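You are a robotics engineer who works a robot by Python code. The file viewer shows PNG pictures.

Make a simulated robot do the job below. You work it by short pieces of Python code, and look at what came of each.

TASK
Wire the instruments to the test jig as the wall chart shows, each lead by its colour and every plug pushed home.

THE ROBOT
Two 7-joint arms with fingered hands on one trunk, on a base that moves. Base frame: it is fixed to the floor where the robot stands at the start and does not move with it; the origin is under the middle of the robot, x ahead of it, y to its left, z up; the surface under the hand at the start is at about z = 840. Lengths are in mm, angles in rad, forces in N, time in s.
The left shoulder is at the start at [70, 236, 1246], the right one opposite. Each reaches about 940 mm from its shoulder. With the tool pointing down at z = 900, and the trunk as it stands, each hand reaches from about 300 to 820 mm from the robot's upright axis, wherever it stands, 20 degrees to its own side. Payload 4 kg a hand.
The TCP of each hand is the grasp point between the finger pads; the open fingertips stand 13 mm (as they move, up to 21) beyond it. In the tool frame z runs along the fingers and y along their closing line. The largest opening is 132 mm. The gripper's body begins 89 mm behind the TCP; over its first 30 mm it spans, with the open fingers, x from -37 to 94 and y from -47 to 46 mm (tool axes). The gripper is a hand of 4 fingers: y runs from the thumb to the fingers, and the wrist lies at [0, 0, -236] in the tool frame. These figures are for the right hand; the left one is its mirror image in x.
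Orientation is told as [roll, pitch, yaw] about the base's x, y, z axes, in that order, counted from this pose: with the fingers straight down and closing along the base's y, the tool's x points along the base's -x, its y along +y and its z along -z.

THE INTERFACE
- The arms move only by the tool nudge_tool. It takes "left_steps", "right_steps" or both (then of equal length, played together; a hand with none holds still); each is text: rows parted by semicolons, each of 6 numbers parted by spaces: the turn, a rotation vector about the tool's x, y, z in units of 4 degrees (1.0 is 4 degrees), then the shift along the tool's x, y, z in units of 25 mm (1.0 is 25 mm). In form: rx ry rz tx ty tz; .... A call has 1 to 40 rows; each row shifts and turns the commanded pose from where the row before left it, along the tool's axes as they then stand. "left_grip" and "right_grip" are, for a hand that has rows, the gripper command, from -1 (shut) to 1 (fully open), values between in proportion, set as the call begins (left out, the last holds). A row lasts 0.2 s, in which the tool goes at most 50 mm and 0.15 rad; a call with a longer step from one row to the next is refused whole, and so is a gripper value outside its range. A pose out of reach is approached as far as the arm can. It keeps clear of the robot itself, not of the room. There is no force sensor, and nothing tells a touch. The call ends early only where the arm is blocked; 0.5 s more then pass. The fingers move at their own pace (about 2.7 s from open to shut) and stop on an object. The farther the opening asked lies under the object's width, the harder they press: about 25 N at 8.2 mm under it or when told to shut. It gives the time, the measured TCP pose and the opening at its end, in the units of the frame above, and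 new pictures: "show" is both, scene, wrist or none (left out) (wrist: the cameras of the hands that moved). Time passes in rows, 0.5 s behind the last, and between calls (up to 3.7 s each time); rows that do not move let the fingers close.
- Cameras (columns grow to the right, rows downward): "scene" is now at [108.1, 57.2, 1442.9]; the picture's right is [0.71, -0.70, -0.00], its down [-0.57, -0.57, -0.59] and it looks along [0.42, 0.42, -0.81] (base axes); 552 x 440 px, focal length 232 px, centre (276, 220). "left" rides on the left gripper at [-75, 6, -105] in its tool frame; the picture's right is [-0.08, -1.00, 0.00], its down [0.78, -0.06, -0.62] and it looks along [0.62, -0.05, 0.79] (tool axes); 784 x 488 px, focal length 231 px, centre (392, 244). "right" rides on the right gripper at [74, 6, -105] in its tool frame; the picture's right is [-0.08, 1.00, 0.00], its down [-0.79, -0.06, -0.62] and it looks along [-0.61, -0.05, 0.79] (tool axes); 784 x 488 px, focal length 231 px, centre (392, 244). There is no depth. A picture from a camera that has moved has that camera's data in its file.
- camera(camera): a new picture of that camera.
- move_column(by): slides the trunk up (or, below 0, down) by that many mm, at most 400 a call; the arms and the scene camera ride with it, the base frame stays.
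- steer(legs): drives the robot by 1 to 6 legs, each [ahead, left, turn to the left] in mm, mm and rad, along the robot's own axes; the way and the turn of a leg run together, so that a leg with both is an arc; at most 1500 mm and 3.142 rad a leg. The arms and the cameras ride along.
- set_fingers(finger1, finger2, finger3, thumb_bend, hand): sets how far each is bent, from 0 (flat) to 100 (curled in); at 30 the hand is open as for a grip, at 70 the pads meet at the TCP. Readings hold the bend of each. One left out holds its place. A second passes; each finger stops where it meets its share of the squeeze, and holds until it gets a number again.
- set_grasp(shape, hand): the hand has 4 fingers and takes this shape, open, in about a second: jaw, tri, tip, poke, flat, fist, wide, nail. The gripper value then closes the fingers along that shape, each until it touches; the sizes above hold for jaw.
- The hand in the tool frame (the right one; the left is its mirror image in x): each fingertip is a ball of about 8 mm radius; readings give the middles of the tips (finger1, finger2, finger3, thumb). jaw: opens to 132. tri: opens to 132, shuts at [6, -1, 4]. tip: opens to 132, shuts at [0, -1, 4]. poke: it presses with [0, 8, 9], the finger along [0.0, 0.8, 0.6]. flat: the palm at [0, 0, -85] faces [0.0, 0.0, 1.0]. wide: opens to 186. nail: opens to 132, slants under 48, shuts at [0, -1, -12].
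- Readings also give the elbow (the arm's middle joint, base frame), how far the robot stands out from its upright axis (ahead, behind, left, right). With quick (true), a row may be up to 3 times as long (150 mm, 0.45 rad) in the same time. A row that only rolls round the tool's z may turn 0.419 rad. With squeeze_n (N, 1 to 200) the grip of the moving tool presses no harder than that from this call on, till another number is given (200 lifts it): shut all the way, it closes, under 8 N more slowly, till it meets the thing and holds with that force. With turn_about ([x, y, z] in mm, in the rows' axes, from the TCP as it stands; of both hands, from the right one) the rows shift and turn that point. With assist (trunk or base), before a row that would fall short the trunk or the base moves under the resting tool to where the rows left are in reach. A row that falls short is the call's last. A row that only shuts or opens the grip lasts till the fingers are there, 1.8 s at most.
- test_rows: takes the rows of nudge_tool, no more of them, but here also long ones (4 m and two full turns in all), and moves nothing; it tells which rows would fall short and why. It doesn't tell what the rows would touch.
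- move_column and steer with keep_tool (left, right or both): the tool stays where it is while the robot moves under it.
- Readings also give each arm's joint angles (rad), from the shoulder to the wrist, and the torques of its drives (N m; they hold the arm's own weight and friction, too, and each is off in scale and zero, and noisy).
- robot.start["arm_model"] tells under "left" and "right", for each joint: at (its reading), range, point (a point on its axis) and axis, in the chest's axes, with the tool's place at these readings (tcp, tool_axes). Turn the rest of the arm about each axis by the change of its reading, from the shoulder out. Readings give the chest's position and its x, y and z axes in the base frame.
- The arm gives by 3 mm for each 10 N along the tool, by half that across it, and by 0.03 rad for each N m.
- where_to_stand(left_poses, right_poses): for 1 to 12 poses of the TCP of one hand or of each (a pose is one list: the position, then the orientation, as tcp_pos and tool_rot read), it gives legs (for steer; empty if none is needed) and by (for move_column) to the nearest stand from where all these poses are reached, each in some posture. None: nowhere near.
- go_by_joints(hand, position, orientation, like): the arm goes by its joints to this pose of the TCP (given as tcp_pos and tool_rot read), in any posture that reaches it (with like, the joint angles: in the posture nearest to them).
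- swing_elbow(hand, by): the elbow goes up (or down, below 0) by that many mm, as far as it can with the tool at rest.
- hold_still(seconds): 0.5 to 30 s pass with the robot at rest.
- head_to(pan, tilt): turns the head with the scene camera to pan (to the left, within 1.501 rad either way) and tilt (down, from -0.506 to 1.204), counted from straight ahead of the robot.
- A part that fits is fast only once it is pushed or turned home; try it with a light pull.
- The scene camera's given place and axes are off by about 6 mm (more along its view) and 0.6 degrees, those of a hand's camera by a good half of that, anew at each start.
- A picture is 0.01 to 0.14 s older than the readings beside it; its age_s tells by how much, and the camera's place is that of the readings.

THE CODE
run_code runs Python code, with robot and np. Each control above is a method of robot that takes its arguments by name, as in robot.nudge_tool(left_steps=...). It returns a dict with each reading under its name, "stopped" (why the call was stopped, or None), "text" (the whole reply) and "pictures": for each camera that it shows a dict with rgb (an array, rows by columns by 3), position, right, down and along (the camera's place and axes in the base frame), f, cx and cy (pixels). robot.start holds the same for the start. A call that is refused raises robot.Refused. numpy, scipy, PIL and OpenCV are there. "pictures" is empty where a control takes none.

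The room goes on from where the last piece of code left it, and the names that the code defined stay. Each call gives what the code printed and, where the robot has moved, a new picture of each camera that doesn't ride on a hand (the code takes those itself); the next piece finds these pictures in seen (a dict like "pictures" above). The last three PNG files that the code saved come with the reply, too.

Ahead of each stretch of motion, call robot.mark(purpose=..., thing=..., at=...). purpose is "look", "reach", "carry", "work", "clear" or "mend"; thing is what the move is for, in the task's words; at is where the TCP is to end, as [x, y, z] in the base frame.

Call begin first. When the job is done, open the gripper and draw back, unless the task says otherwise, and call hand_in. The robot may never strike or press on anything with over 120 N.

Request:
begin()

```text
The code runs in /workdir/runs/start0.
time_s: 0.0
left_tcp_pos: [353.4, 400.3, 1209.1]
left_tool_rot: [-0.003, 0.0, -0.001]
left_opening: 131.6
left_shape: jaw
left_bend: [30.0, 30.0, 30.0, 30.0]
left_fingertips: [[-23.4, 74.2, 4.9], [-0.2, 74.6, 4.4], [22.8, 74.9, 4.4], [-0.1, -76.2, 3.5]]
left_joint angles: [0.208, 2.539, 0.058, 2.136, -1.166, 0.939, -2.447]
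left_joint torques: [5.25, 6.83, 4.32, -5.38, 0.02, -0.04, -0.03]
left_elbow: [40.3, 431.2, 1531.2]
right_tcp_pos: [477.5, 86.6, 1104.8]
right_tool_rot: [-0.001, -0.001, -0.001]
right_opening: 131.8
right_shape: jaw
right_bend: [30.0, 30.0, 30.0, 30.0]
right_fingertips: [[23.7, 73.6, 5.5], [0.6, 73.4, 4.9], [-23.7, 74.5, 5.3], [0.3, -74.4, 4.4]]
right_joint angles: [2.11, -0.052, -1.721, 1.452, -1.461, 0.555, 1.494]
right_joint torques: [13.43, 4.57, 6.12, -3.63, -0.03, 0.02, 0.04]
right_elbow: [366.8, -190.0, 1419.9]
trunk travel left (down, up): [-725.0, 215.0]
robot x, y, heading: [-2.0, 1.4, -0.001]
stands out: [523.0, 288.0, 512.0, 294.0]
chest position: [3.0, 1.8, 1245.7]
chest axes: [[1.0, 0.0, -0.0026], [0.0, 1.0, -0.0017], [0.0026, 0.0017, 1.0]]
head pan, tilt: [0.789, 0.934]
at 0 s; pictures: scene
```

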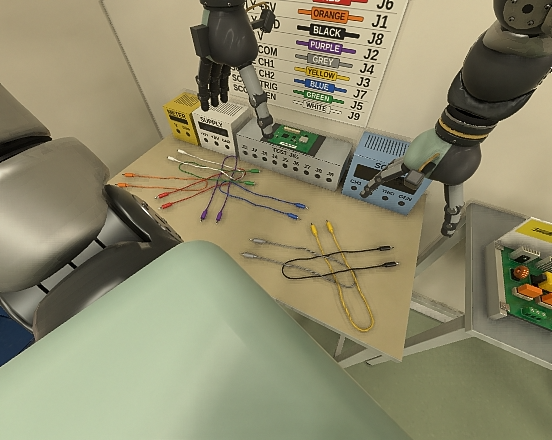

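```python
from PIL import Image
import json
print({k:v for k,v in robot.start.items() if k not in('pictures','text')})
P={}
for c in ['scene','left','right']:
    r=robot.camera(camera=c)
    p=r['pictures'][c]; P[c]=p
    print(c,{k:v for k,v in p.items() if k!='rgb'})
    im=Image.fromarray(p['rgb']); 
    im.resize((im.width*2,im.height*2),Image.LANCZOS).save(f'{c}0.png')
```

```text
{'stopped': None, 'time_s': 0.0, 'left_tcp_pos': [353.4, 400.3, 1209.1], 'left_tool_rot': [-0.003, 0.0, -0.001], 'left_opening': 131.6, 'left_shape': 'jaw', 'left_bend': [30.0, 30.0, 30.0, 30.0], 'left_fingertips': [[-23.4, 74.2, 4.9], [-0.2, 74.6, 4.4], [22.8, 74.9, 4.4], [-0.1, -76.2, 3.5]], 'left_joint angles': [0.208, 2.539, 0.058, 2.136, -1.166, 0.939, -2.447], 'left_joint torques': [5.25, 6.83, 4.32, -5.38, 0.02, -0.04, -0.03], 'left_elbow': [40.3, 431.2, 1531.2], 'right_tcp_pos': [477.5, 86.6, 1104.8], 'right_tool_rot': [-0.001, -0.001, -0.001], 'right_opening': 131.8, 'right_shape': 'jaw', 'right_bend': [30.0, 30.0, 30.0, 30.0], 'right_fingertips': [[23.7, 73.6, 5.5], [0.6, 73.4, 4.9], [-23.7, 74.5, 5.3], [0.3, -74.4, 4.4]], 'right_joint angles': [2.11, -0.052, -1.721, 1.452, -1.461, 0.555, 1.494], 'right_joint torques': [13.43, 4.57, 6.12, -3.63, -0.03, 0.02, 0.04], 'right_elbow': [366.8, -190.0, 1419.9], 'trunk travel left (down, up)': [-725.0, 215.0], 'robot x, y, heading': [-2.0, 1.4, -0.001], 'stands out': [523.0, 288.0, 512.0, 294.0], 'chest position': [3.0, 1.8, 1245.7], 'chest axes': [[1.0, 0.0, -0.0026], [0.0, 1.0, -0.0017], [0.0026, 0.0017, 1.0]], 'head pan, tilt': [0.789, 0.934], 'arm_model': {'left': {'at': [0.20752, 2.53945, 0.0569, 2.13558, -1.16553, 0.93934, -2.44765], 'range': [[-1.15192, 2.96706], [-0.40143, 2.56563], [-2.56563, 2.56563], [0.03491, 2.51327], [-1.46608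, 1.46608], [-2.00713, 2.00713], [-3.00197, 3.00197]], 'point': [[66.7, 160.1, 0.7], [66.7, 233.4, 0.9], [48.8, 292.3, 84.9], [37.4, 428.2, 288.7], [304.4, 346.5, 249.8], [345.2, 395.3, 203.8], [345.4, 395.4, 148.8]], 'axis': [[0.0, -1.0, -0.0017], [0.978, -0.0004, 0.2086], [0.1719, -0.5651, -0.8069], [0.1735, 0.8237, -0.5399], [-0.3738, -0.4521, -0.8099], [-0.7689, 0.6393, -0.002], [-0.0045, -0.0023, 1.0]], 'slides': [False, False, False, False, False, False, False], 'tcp': [346.2, 395.8, -32.6], 'tool_axes': [[-1.0, -0.0003, -0.0045], [-0.0003, 1.0, 0.0023], [0.0045, 0.0023, -1.0]]}, 'right': {'at': [2.11063, -0.05149, -1.72089, 1.45229, -1.46032, 0.55449, 1.494], 'range': [[-1.15192, 2.96706], [-0.40143, 2.56563], [-2.56563, 2.56563], [0.03491, 2.51327], [-1.46608, 1.46608], [-2.00713, 2.00713], [-3.00197, 3.00197]], 'point': [[66.7, -164.4, 0.2], [66.7, -237.6, 0.1], [155.8, -232.4, 53.8], [364.9, -189.0, 174.4], [429.1, 85.3, 165.6], [470.6, 82.3, 99.0], [470.8, 82.5, 44.0]], 'axis': [[0.0, -1.0, -0.0017], [0.5162, 0.0015, -0.8565], [0.8553, 0.0506, 0.5156], [-0.517, 0.1479, 0.8431], [0.8454, -0.0665, 0.53], [0.0766, 0.9971, 0.0028], [0.0045, 0.0025, -1.0]], 'slides': [False, False, False, False, False, False, False], 'tcp': [471.6, 82.9, -137.3], 'tool_axes': [[-1.0, -0.0001, -0.0045], [-0.0001, 1.0, 0.0025], [0.0045, 0.0025, -1.0]]}}}
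scene {'position': array([ 108.1,   57.2, 1442.9]), 'right': array([ 7.097e-01, -7.045e-01, -7.000e-04]), 'down': array([-0.5679, -0.5716, -0.5923]), 'along': array([ 0.4168,  0.4208, -0.8057]), 'f': 232.4, 'cx': 276.0, 'cy': 220.0, 'age_s': 0.047}
left {'position': array([ 426.9,  405.9, 1313.6]), 'right': array([ 0.0769, -0.9971,  0.0021]), 'down': array([-0.7852, -0.0593,  0.6165]), 'along': array([-0.6144, -0.0491, -0.7874]), 'f': 230.6, 'cx': 392.0, 'cy': 244.0, 'age_s': 0.032}
right {'position': array([ 403.6,   91.7, 1208.5]), 'right': array([ 7.590e-02,  9.971e-01, -5.000e-04]), 'down': array([ 0.7857, -0.0595,  0.6158]), 'along': array([ 0.6139, -0.0472, -0.7879]), 'f': 230.6, 'cx': 392.0, 'cy': 244.0, 'age_s': 0.029}
at 0 s; pictures: scene0.png, left0.png, right0.png
```

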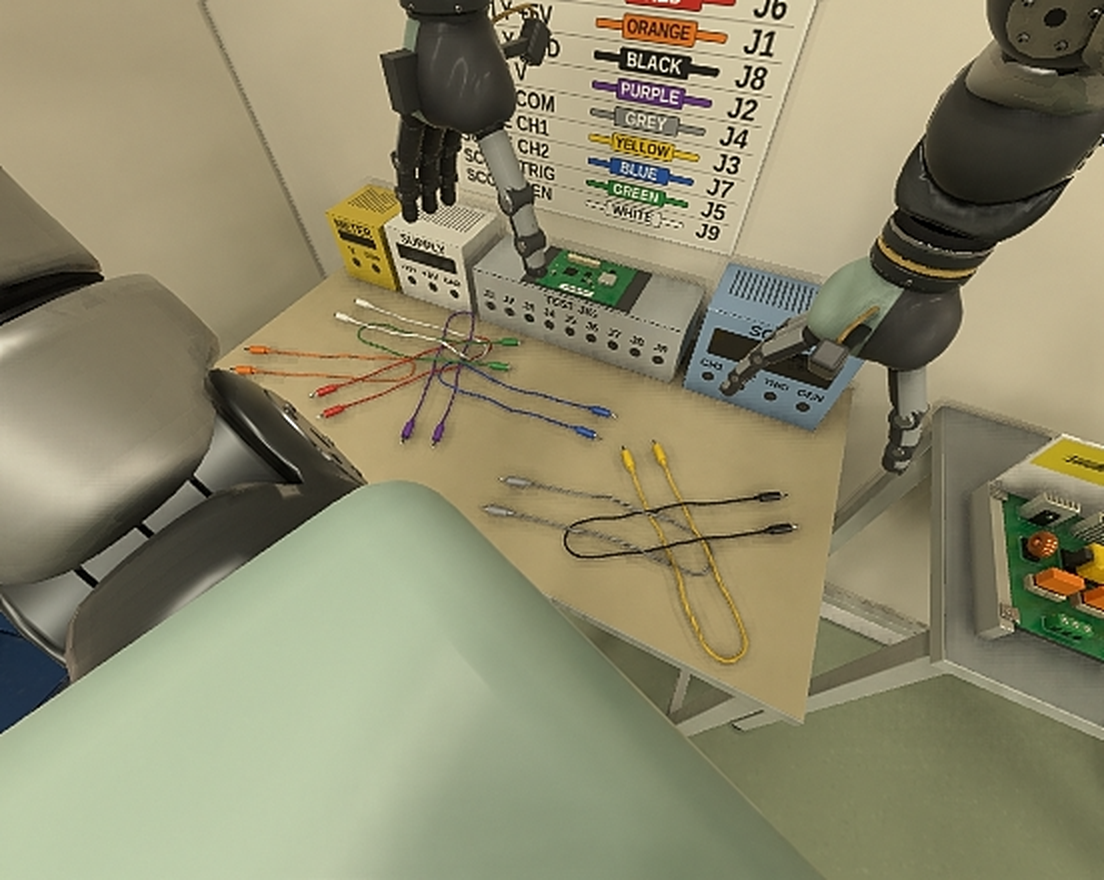

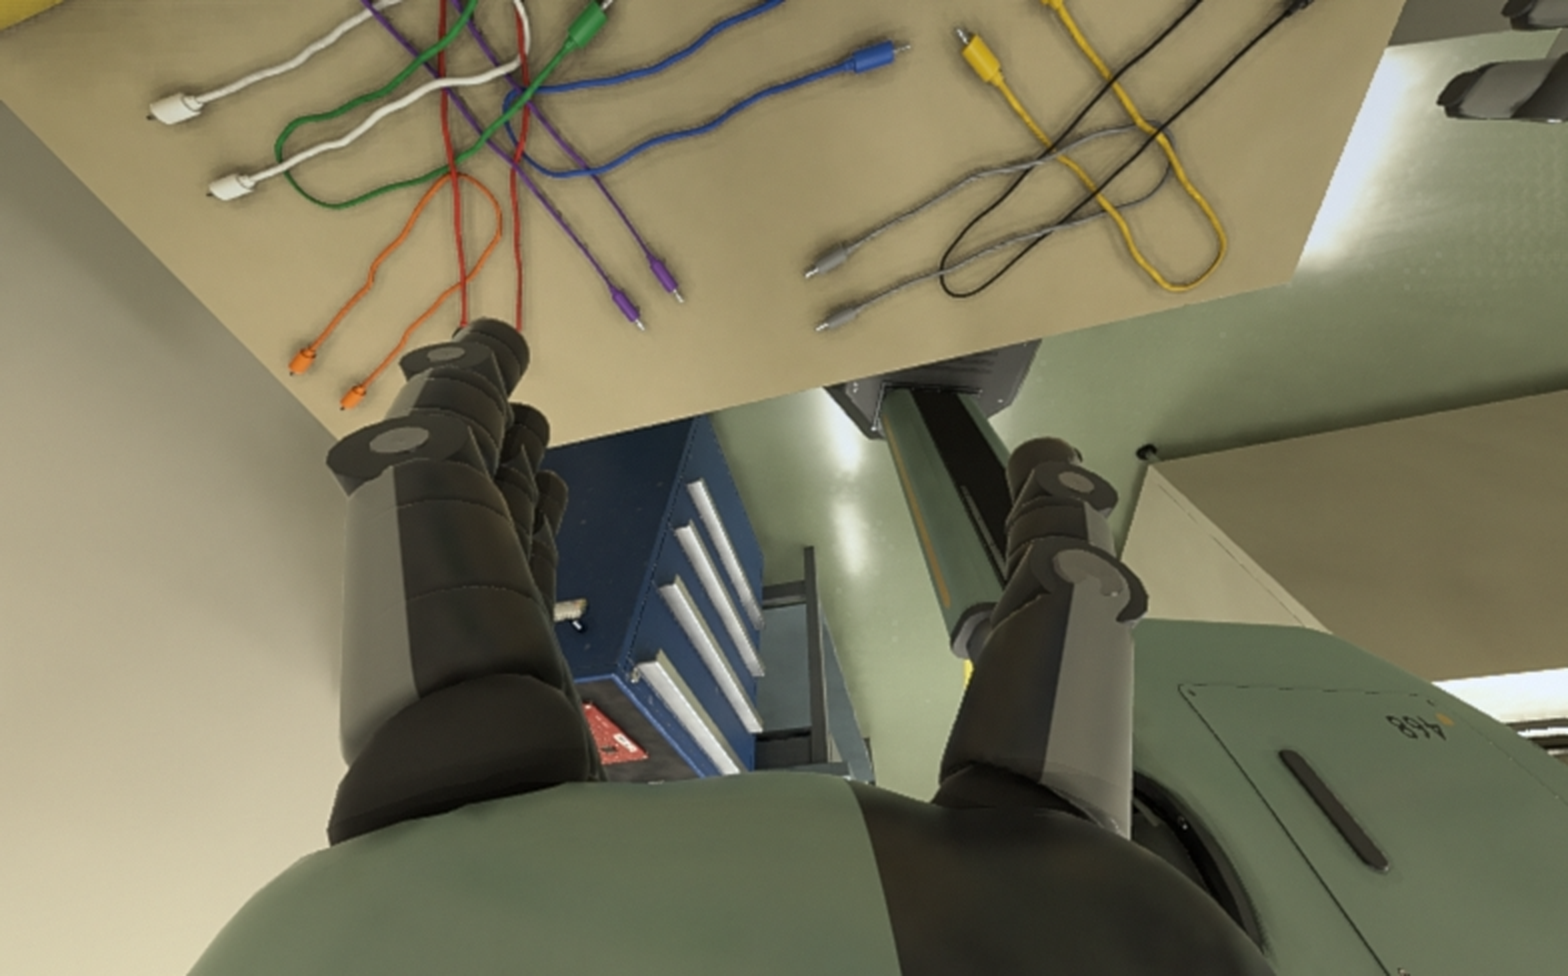

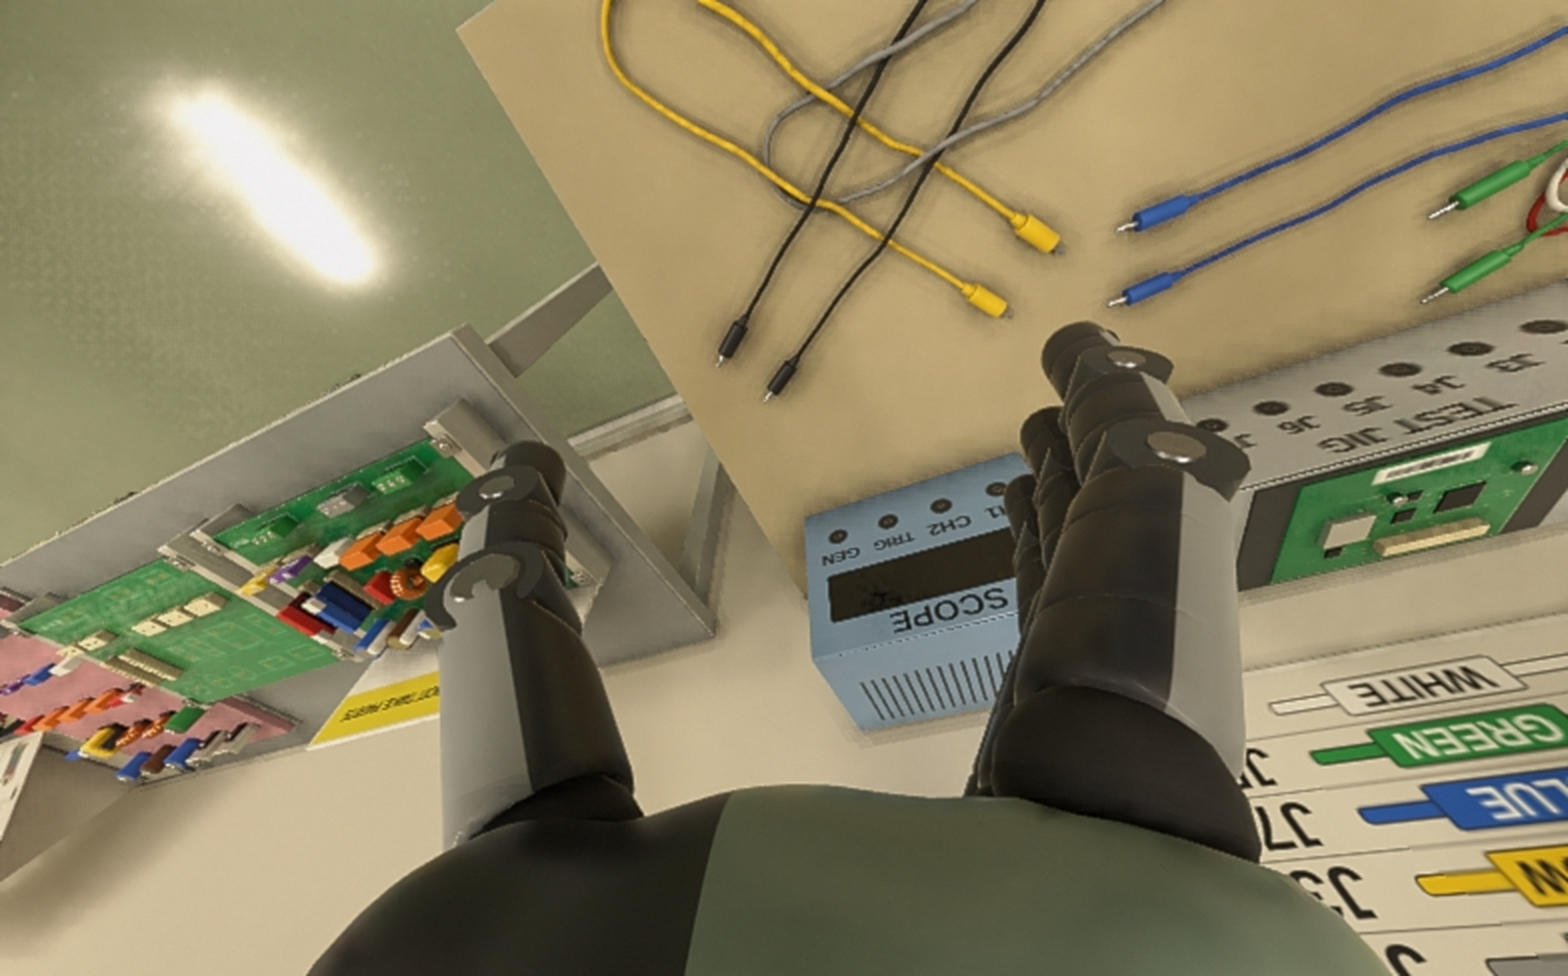

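```python
def save(p,name,s=2,box=None):
    im=Image.fromarray(p['rgb'] if isinstance(p,dict) else p)
    if box: im=im.crop(box)
    im.resize((int(im.width*s),int(im.height*s)),Image.LANCZOS).save(name+'.png')
robot.mark(purpose='look',thing='wall chart',at=[353,400,1209])
r=robot.head_to(pan=0.70,tilt=0.30)
p=r['pictures']['scene']; P['chart']=p
print({k:v for k,v in p.items() if k!='rgb'})
save(p,'chart',2.5)
```

```text
{'position': array([ 129.7,   66.3, 1500.6]), 'right': array([ 6.441e-01, -7.649e-01, -4.000e-04]), 'down': array([-0.2278, -0.1913, -0.9547]), 'along': array([ 0.7302,  0.6151, -0.2975]), 'f': 232.4, 'cx': 276.0, 'cy': 220.0, 'age_s': 0.035}
at 1 s; pictures: scene, chart.png
```

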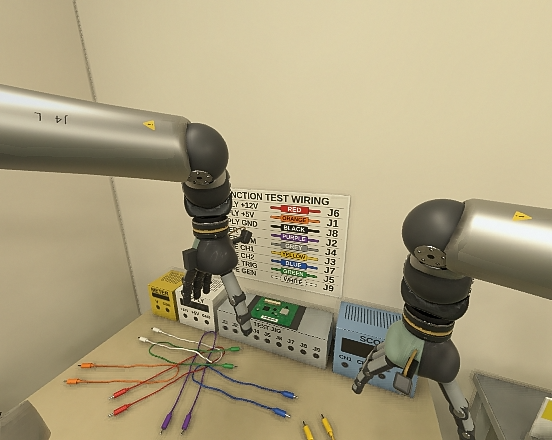

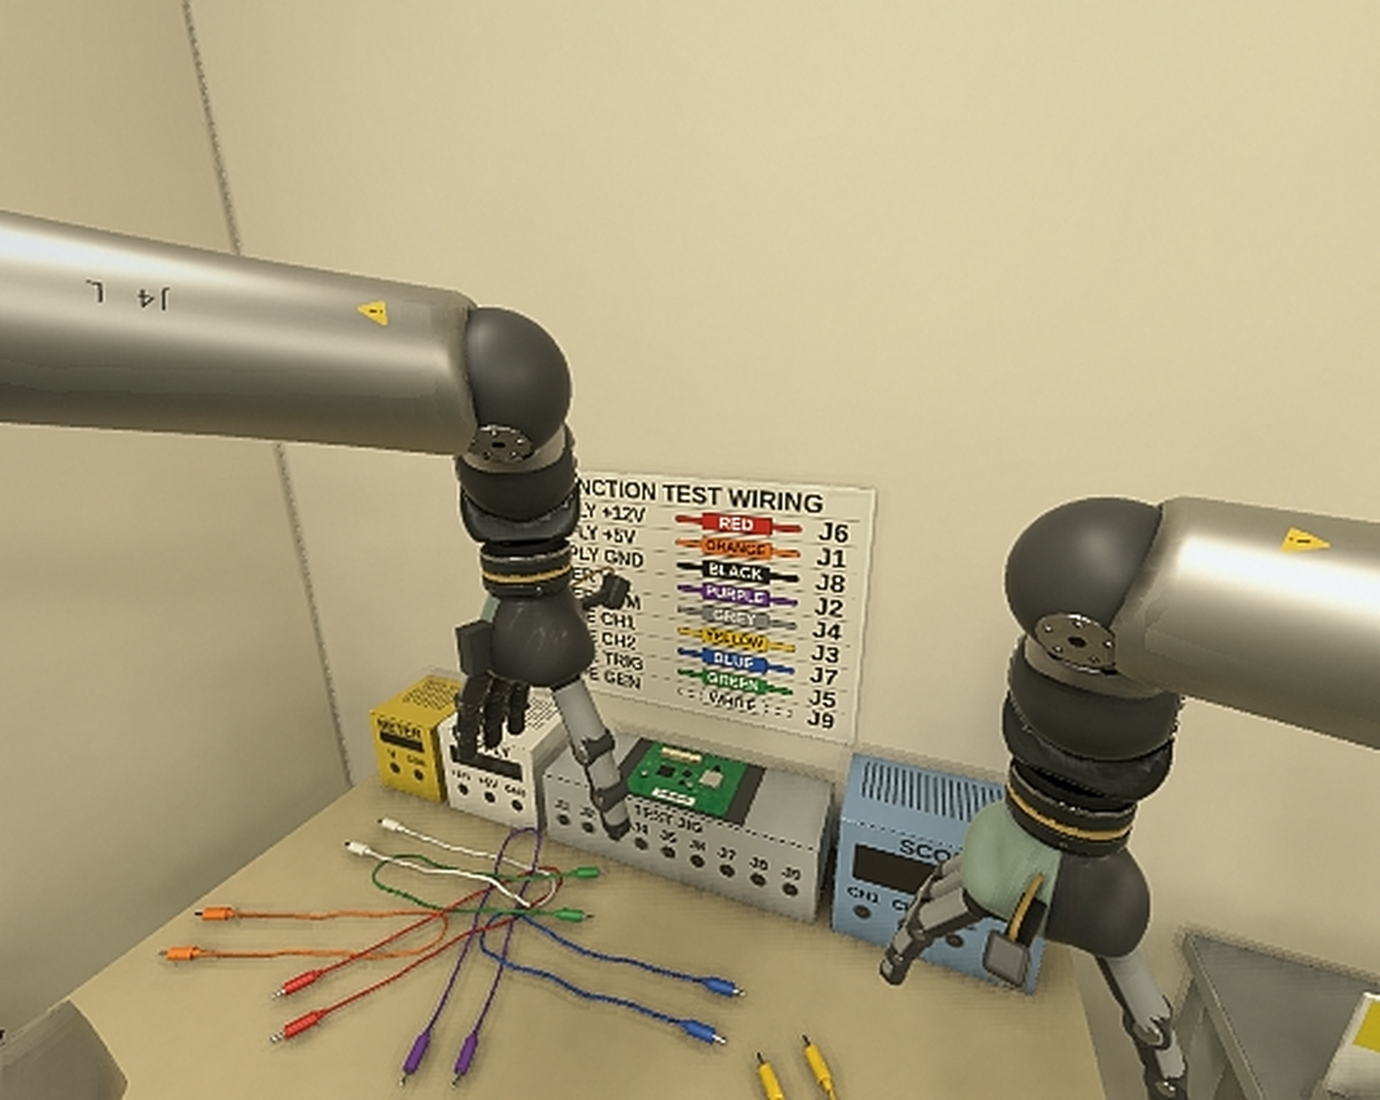

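```python
import cv2
from scipy.spatial.transform import Rotation as Rot
def ray(p,u,v):
    d=p['along']+p['right']*(u-p['cx'])/p['f']+p['down']*(v-p['cy'])/p['f']
    return np.array(p['position'],float),d/np.linalg.norm(d)
def onz(p,u,v,z):
    o,d=ray(p,u,v); return o+d*(z-o[2])/d[2]
def proj(p,X):
    X=np.asarray(X,float)-p['position']
    z=X@p['along']
    return np.stack([p['cx']+p['f']*(X@p['right'])/z,p['cy']+p['f']*(X@p['down'])/z],-1)
def tri(obs):
    A=np.zeros((3,3));b=np.zeros(3)
    for p,u,v in obs:
        o,d=ray(p,u,v);M=np.eye(3)-np.outer(d,d);A+=M;b+=M@o
    X=np.linalg.solve(A,b)
    return X,[np.round(proj(p,X)-[u,v],1).tolist() for p,u,v in obs]
def warp(p,O,U,V,w,h,s=1.0):
    # plane picture: pixel (i,j) -> O+U*i/s+V*j/s
    i,j=np.meshgrid(np.arange(int(w*s)),np.arange(int(h*s)))
    X=np.asarray(O,float)+i[...,None]/s*np.asarray(U,float)+j[...,None]/s*np.asarray(V,float)
    uv=proj(p,X).astype(np.float32)
    z=(X-p['position'])@p['along']
    uv[z<5]=-10
    return cv2.remap(p['rgb'],uv[...,0],uv[...,1],cv2.INTER_CUBIC)
save(P['scene'],'a',5,(150,85,310,245))
save(P['scene'],'b',5,(230,110,440,290))
for n,(u,v) in dict(c1=(402,361),c2=(427,188),c3=(164,137),c4=(108,181),c5=(277,299)).items(): print(n,onz(P['scene'],u,v,840))
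print(tri([(P['scene'],402,361),(P['left'],646,142),(P['right'],229,15)]))
im=warp(P['scene'],[900,900,840],[0,-1,0],[-1,0,0],1100,1000)
save(im,'c',1)
```

```text
c1 [ 344.52700876 -102.11034309  840.        ]
c2 [903.6346728   91.94839779 840.        ]
c3 [ 389.93873337 1036.39689861  840.        ]
c4 [107.30173192 933.61998993 840.        ]
c5 [243.88536687 190.98400447 840.        ]
(array([344.99297843, -98.99566499, 835.4762989 ]), [[-2.1, -1.1], [-0.7, -0.4], [-4.9, 0.6]])
at 1 s; pictures: a.png, b.png, c.png
```

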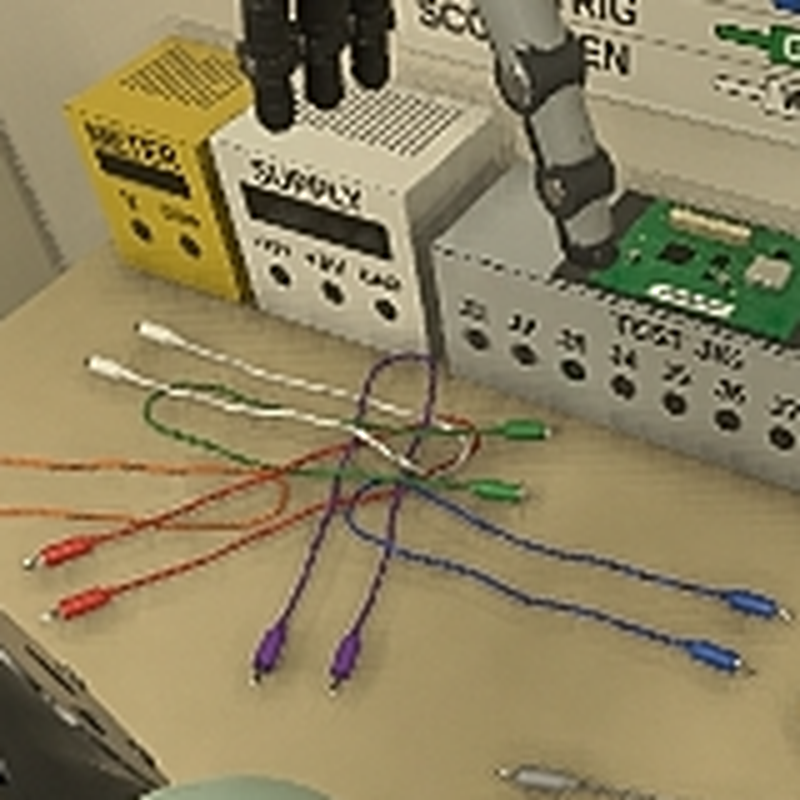

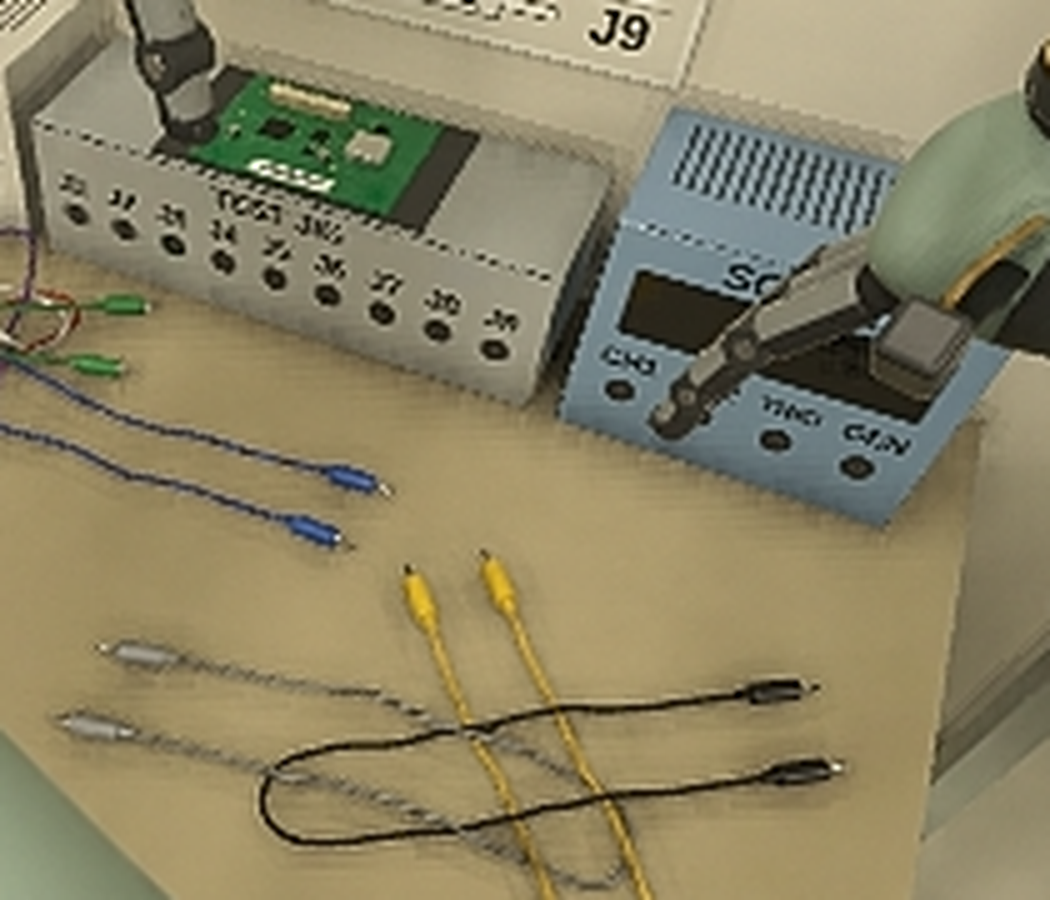

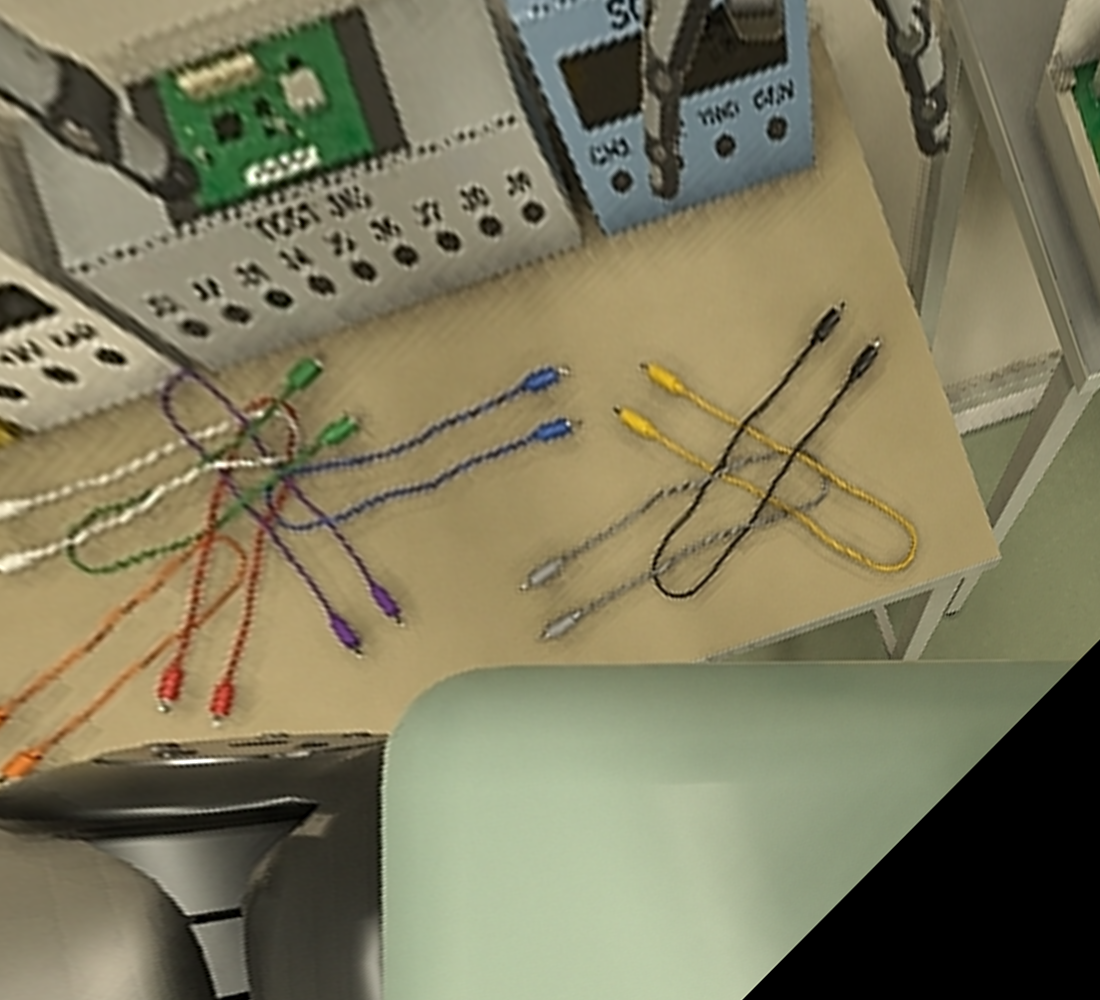

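```python
L=P['left'];Rr=P['right'];S=P['scene'];C=P['chart']
for n,(u,v,z) in dict(cab_floor1=(762/2,560/2,0),cab_f2=(715/2,420/2,0),cabtop=(615/2,675/2,800),cabtop2=(697/2,418/2,800),cabtop_b=(615/2,675/2,900),cabtop2_b=(697/2,418/2,900),basec=(870/2,437/2,200),basec2=(825/2,388/2,200),beige=(1148/2,455/2,0),cart=(810/2,548/2,0)).items():
    print(n,np.round(onz(L,u,v,z)))
save(Rr,'a',5,(290,0,560,210))
save(L,'b',5,(110,0,370,190))
save(L,'c',5,(390,0,660,180))
# triangulate scope sockets
print(tri([(S,230+857/5,110+467/5),(Rr,838/2,536/2)]))
print(tri([(S,230+775/5,110+440/5),(Rr,888/2,521/2)]))
print(tri([(S,230+620/5,110+390/5),(Rr,996/2,489/2),(C,862/2.5,912/2.5)]))
print(tri([(S,230+329/5,110+294/5),(Rr,1270/2,408/2),(C,697/2.5,860/2.5)]))
print(tri([(S,230+223/5,110+261/5),(Rr,1400/2,369/2),(C,641/2.5,844/2.5)]))
```

```text
cab_floor1 [-981.  385.    0.]
cab_f2 [-336.  569.    0.]
cabtop [-490.  685.  800.]
cabtop2 [130. 492. 800.]
cabtop_b [-312.  630.  900.]
cabtop2_b [188. 475. 900.]
basec [-241.  108.  200.]
basec2 [-102.  255.  200.]
beige [-361. -911.    0.]
cart [-896.  196.    0.]
(array([698.55021037, 116.34157209, 905.86500363]), [[-0.6, -0.3], [-1.0, 0.2]])
(array([675.71417594, 159.8219561 , 913.4815725 ]), [[-0.1, -0.2], [-0.4, -0.2]])
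(array([650.23401518, 248.68134232, 907.17014818]), [[0.8, 0.5], [0.0, -1.2], [-0.7, -1.3]])
(array([600.33843084, 452.28095252, 889.26310851]), [[0.5, 0.8], [0.2, -1.2], [-0.3, -1.4]])
(array([574.58057651, 530.82777819, 886.907858  ]), [[0.8, 0.8], [0.0, -1.9], [-0.5, -1.7]])
at 1 s; pictures: a.png, b.png, c.png
```

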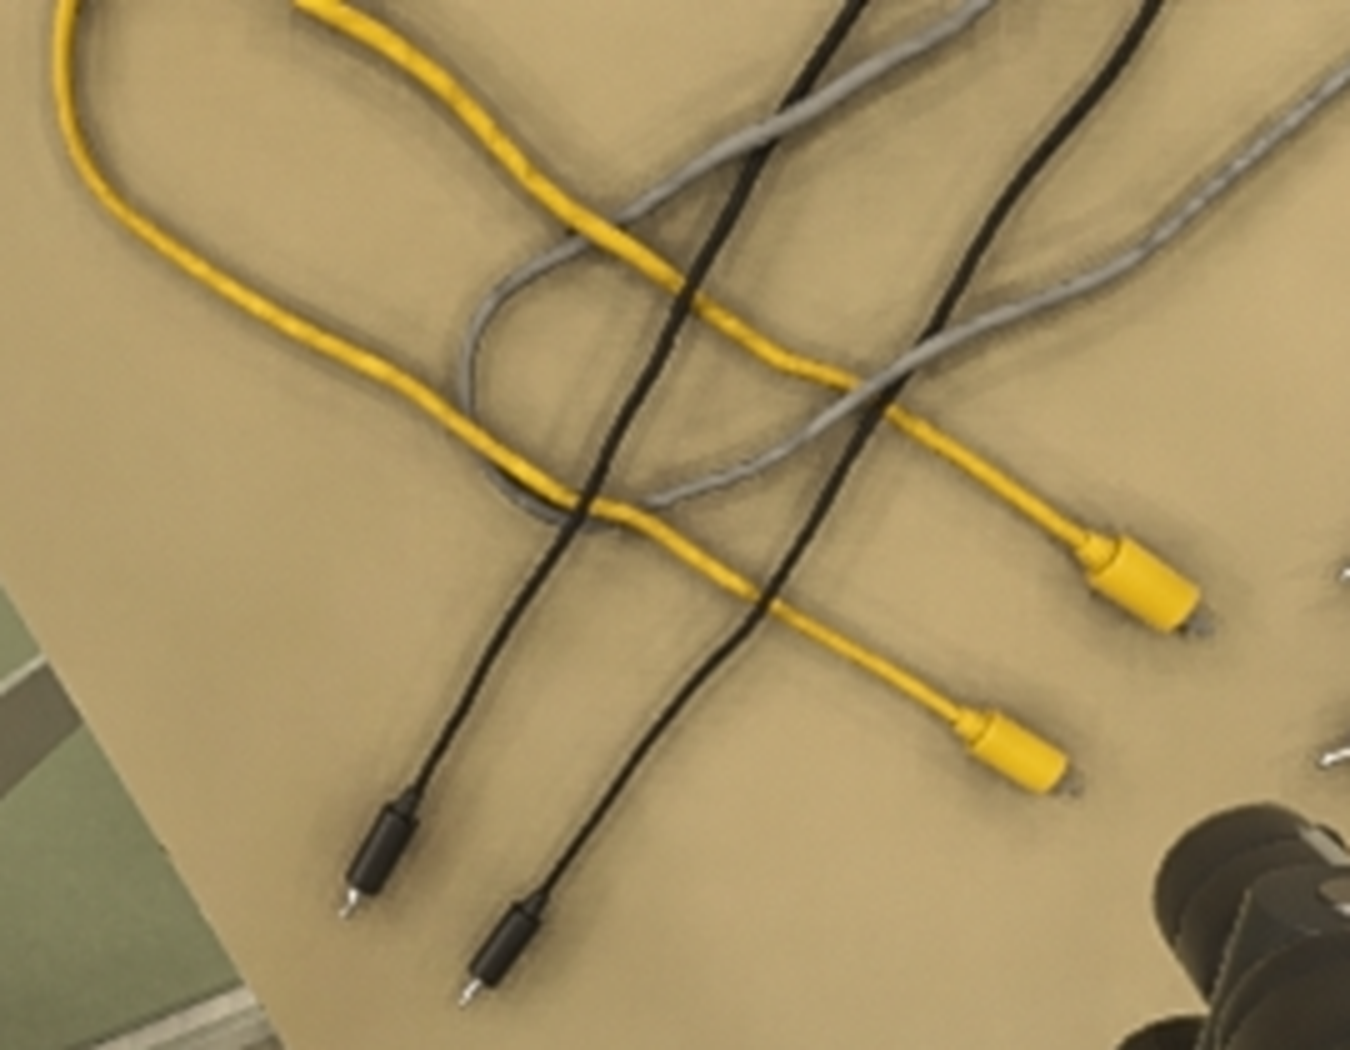

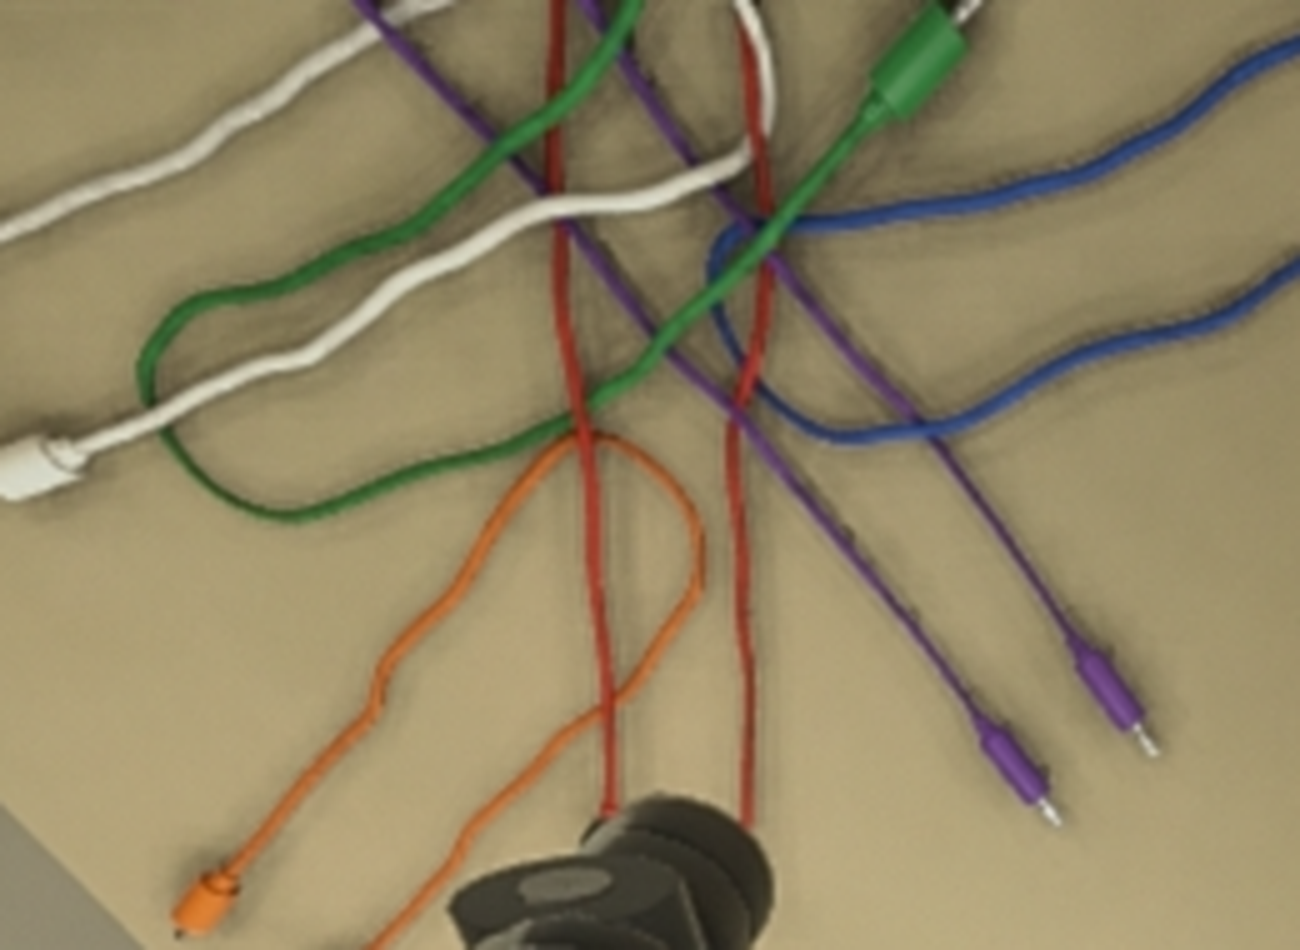

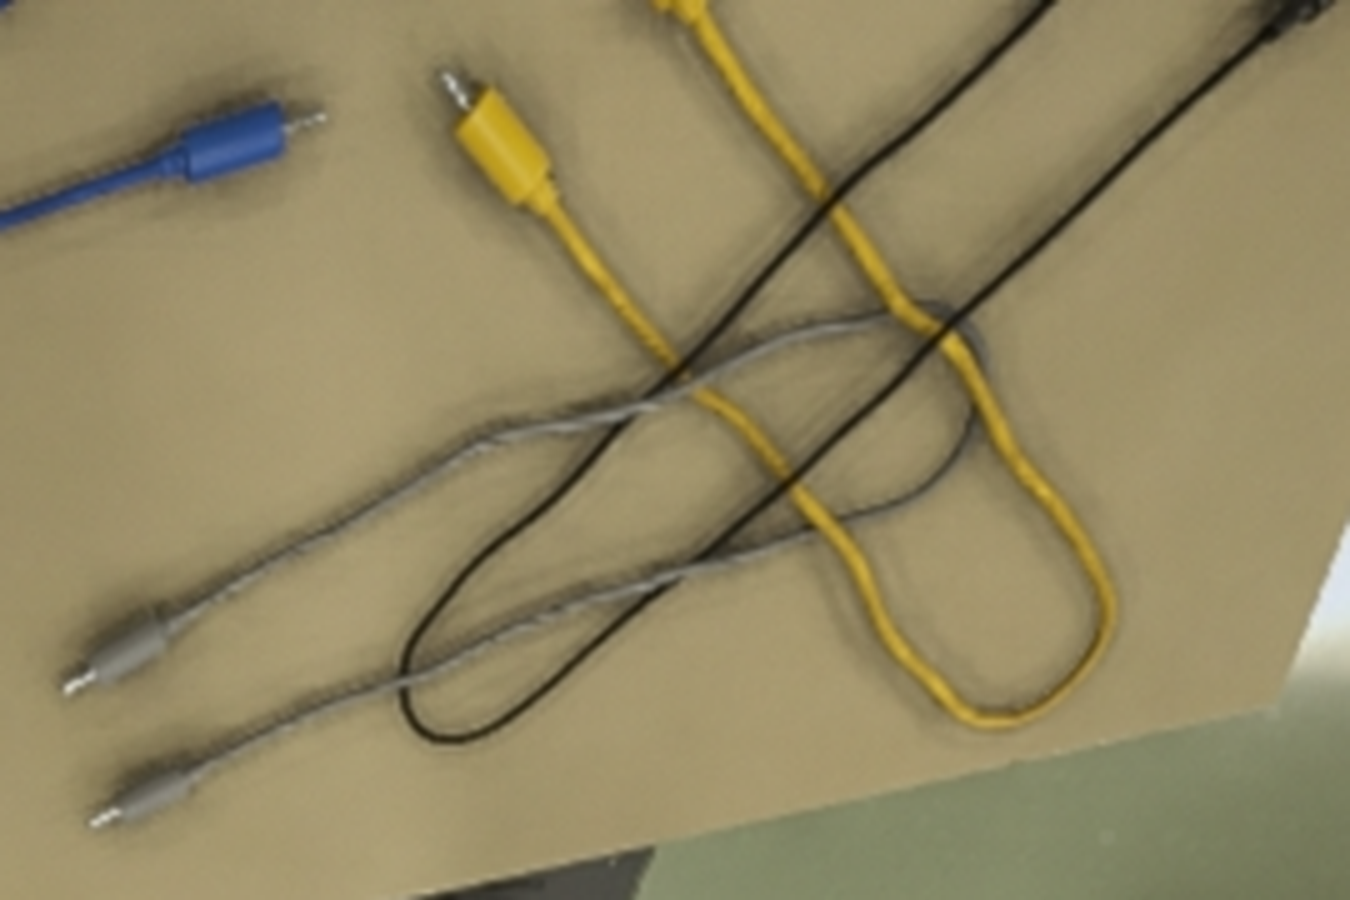

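```python
# table height from points seen by both hand cameras
print(tri([(L,390+505/5,147/5),(Rr,290+1147/5,585/5),(S,230+420/5,110+595/5)]))
print(tri([(L,390+235/5,142/5),(Rr,1163/2,212/2),(S,230+313/5,110+531/5)]))
print(tri([(L,390+700/5,378/5),(Rr,290+880/5,395/5)]))
print(tri([(L,390+940/5,328/5),(Rr,290+582/5,510/5)]))
print(tri([(L,110+920/5,62/5),(Rr,1497/2,186/2)]))
e1=onz(L,1290/2,283/2,840);e2=onz(L,548/2,449/2,840);print(e1,e2,np.degrees(np.arctan2(*(e2-e1)[1::-1]))-90)
e1=onz(S,402,361,840);e2=onz(S,277,299,840);print(np.degrees(np.arctan2(*(e2-e1)[1::-1]))-90)
e1=onz(S,230+885/5,110+525/5,840);e2=onz(S,150+125/5,85+262/5,840);print(e1,e2,np.degrees(np.arctan2(*(e2-e1)[1::-1]))-90)
TH=np.radians(19.0)
A=np.array([np.cos(TH),np.sin(TH),0]);B=np.array([-np.sin(TH),np.cos(TH),0]);Z=np.array([0,0,1.])
def W(a,b,z): return A*a+B*b+Z*z
def Bc(X): X=np.asarray(X,float); return np.stack([X@A,X@B,X@Z],-1)
def grid(im,s,b0,a0,step=50):
    im=im.copy()
    for b in range(int(b0//step*step),int(b0-im.shape[1]/s),-step):
        x=int((b0-b)*s); cv2.line(im,(x,0),(x,8),(255,0,0),1); cv2.putText(im,str(b),(x-12,20),0,0.35,(255,0,0),1)
    for a in range(int(a0//step*step),int(a0-im.shape[0]/s),-step):
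        y=int((a0-a)*s); cv2.line(im,(0,y),(8,y),(255,0,0),1); cv2.putText(im,str(a),(10,y+4),0,0.35,(255,0,0),1)
    return im
def top(p,a0=780,b0=900,h=520,w=1130,s=1.3,z=846,step=50): return grid(warp(p,W(a0,b0,z),-B,-A,w,h,s),s,b0,a0,step)
def front(p,a=720,z0=1050,b0=900,h=230,w=1130,s=1.3,step=50): return grid(warp(p,W(a,b0,z0),-B,-Z,w,h,s),s,b0,z0,step)
save(np.vstack([top(S),top(L)]),'a',1)
save(np.vstack([front(S),front(C),front(Rr)]),'b',1)
save(np.vstack([top(C),top(Rr)]),'c',1)
```

```text
(array([476.12577048, 261.90198358, 847.70225312]), [[-0.8, 1.7], [-1.3, 1.0], [-0.1, -0.4]])
(array([469.35083723, 342.97206086, 845.43676639]), [[-1.6, 3.3], [-2.0, 1.0], [0.5, -0.7]])
(array([427.13847989, 182.40680459, 854.65394394]), [[-0.5, 1.2], [-0.3, 1.6]])
(array([446.31625894, 107.62367054, 846.92651606]), [[-0.4, 0.7], [-0.1, 0.8]])
(array([470.60979658, 547.86200921, 853.91646509]), [[0.2, 2.4], [-1.6, 2.3]])
[345.95733347 -93.44400121 840.        ] [ 95.98433331 668.52389865 840.        ] 18.162717177152786
18.951254993370554
[738.13955912  84.54484773 840.        ] [422.49396864 999.87211199 840.        ] 19.026473127385017
at 1 s; pictures: a.png, b.png, c.png
```

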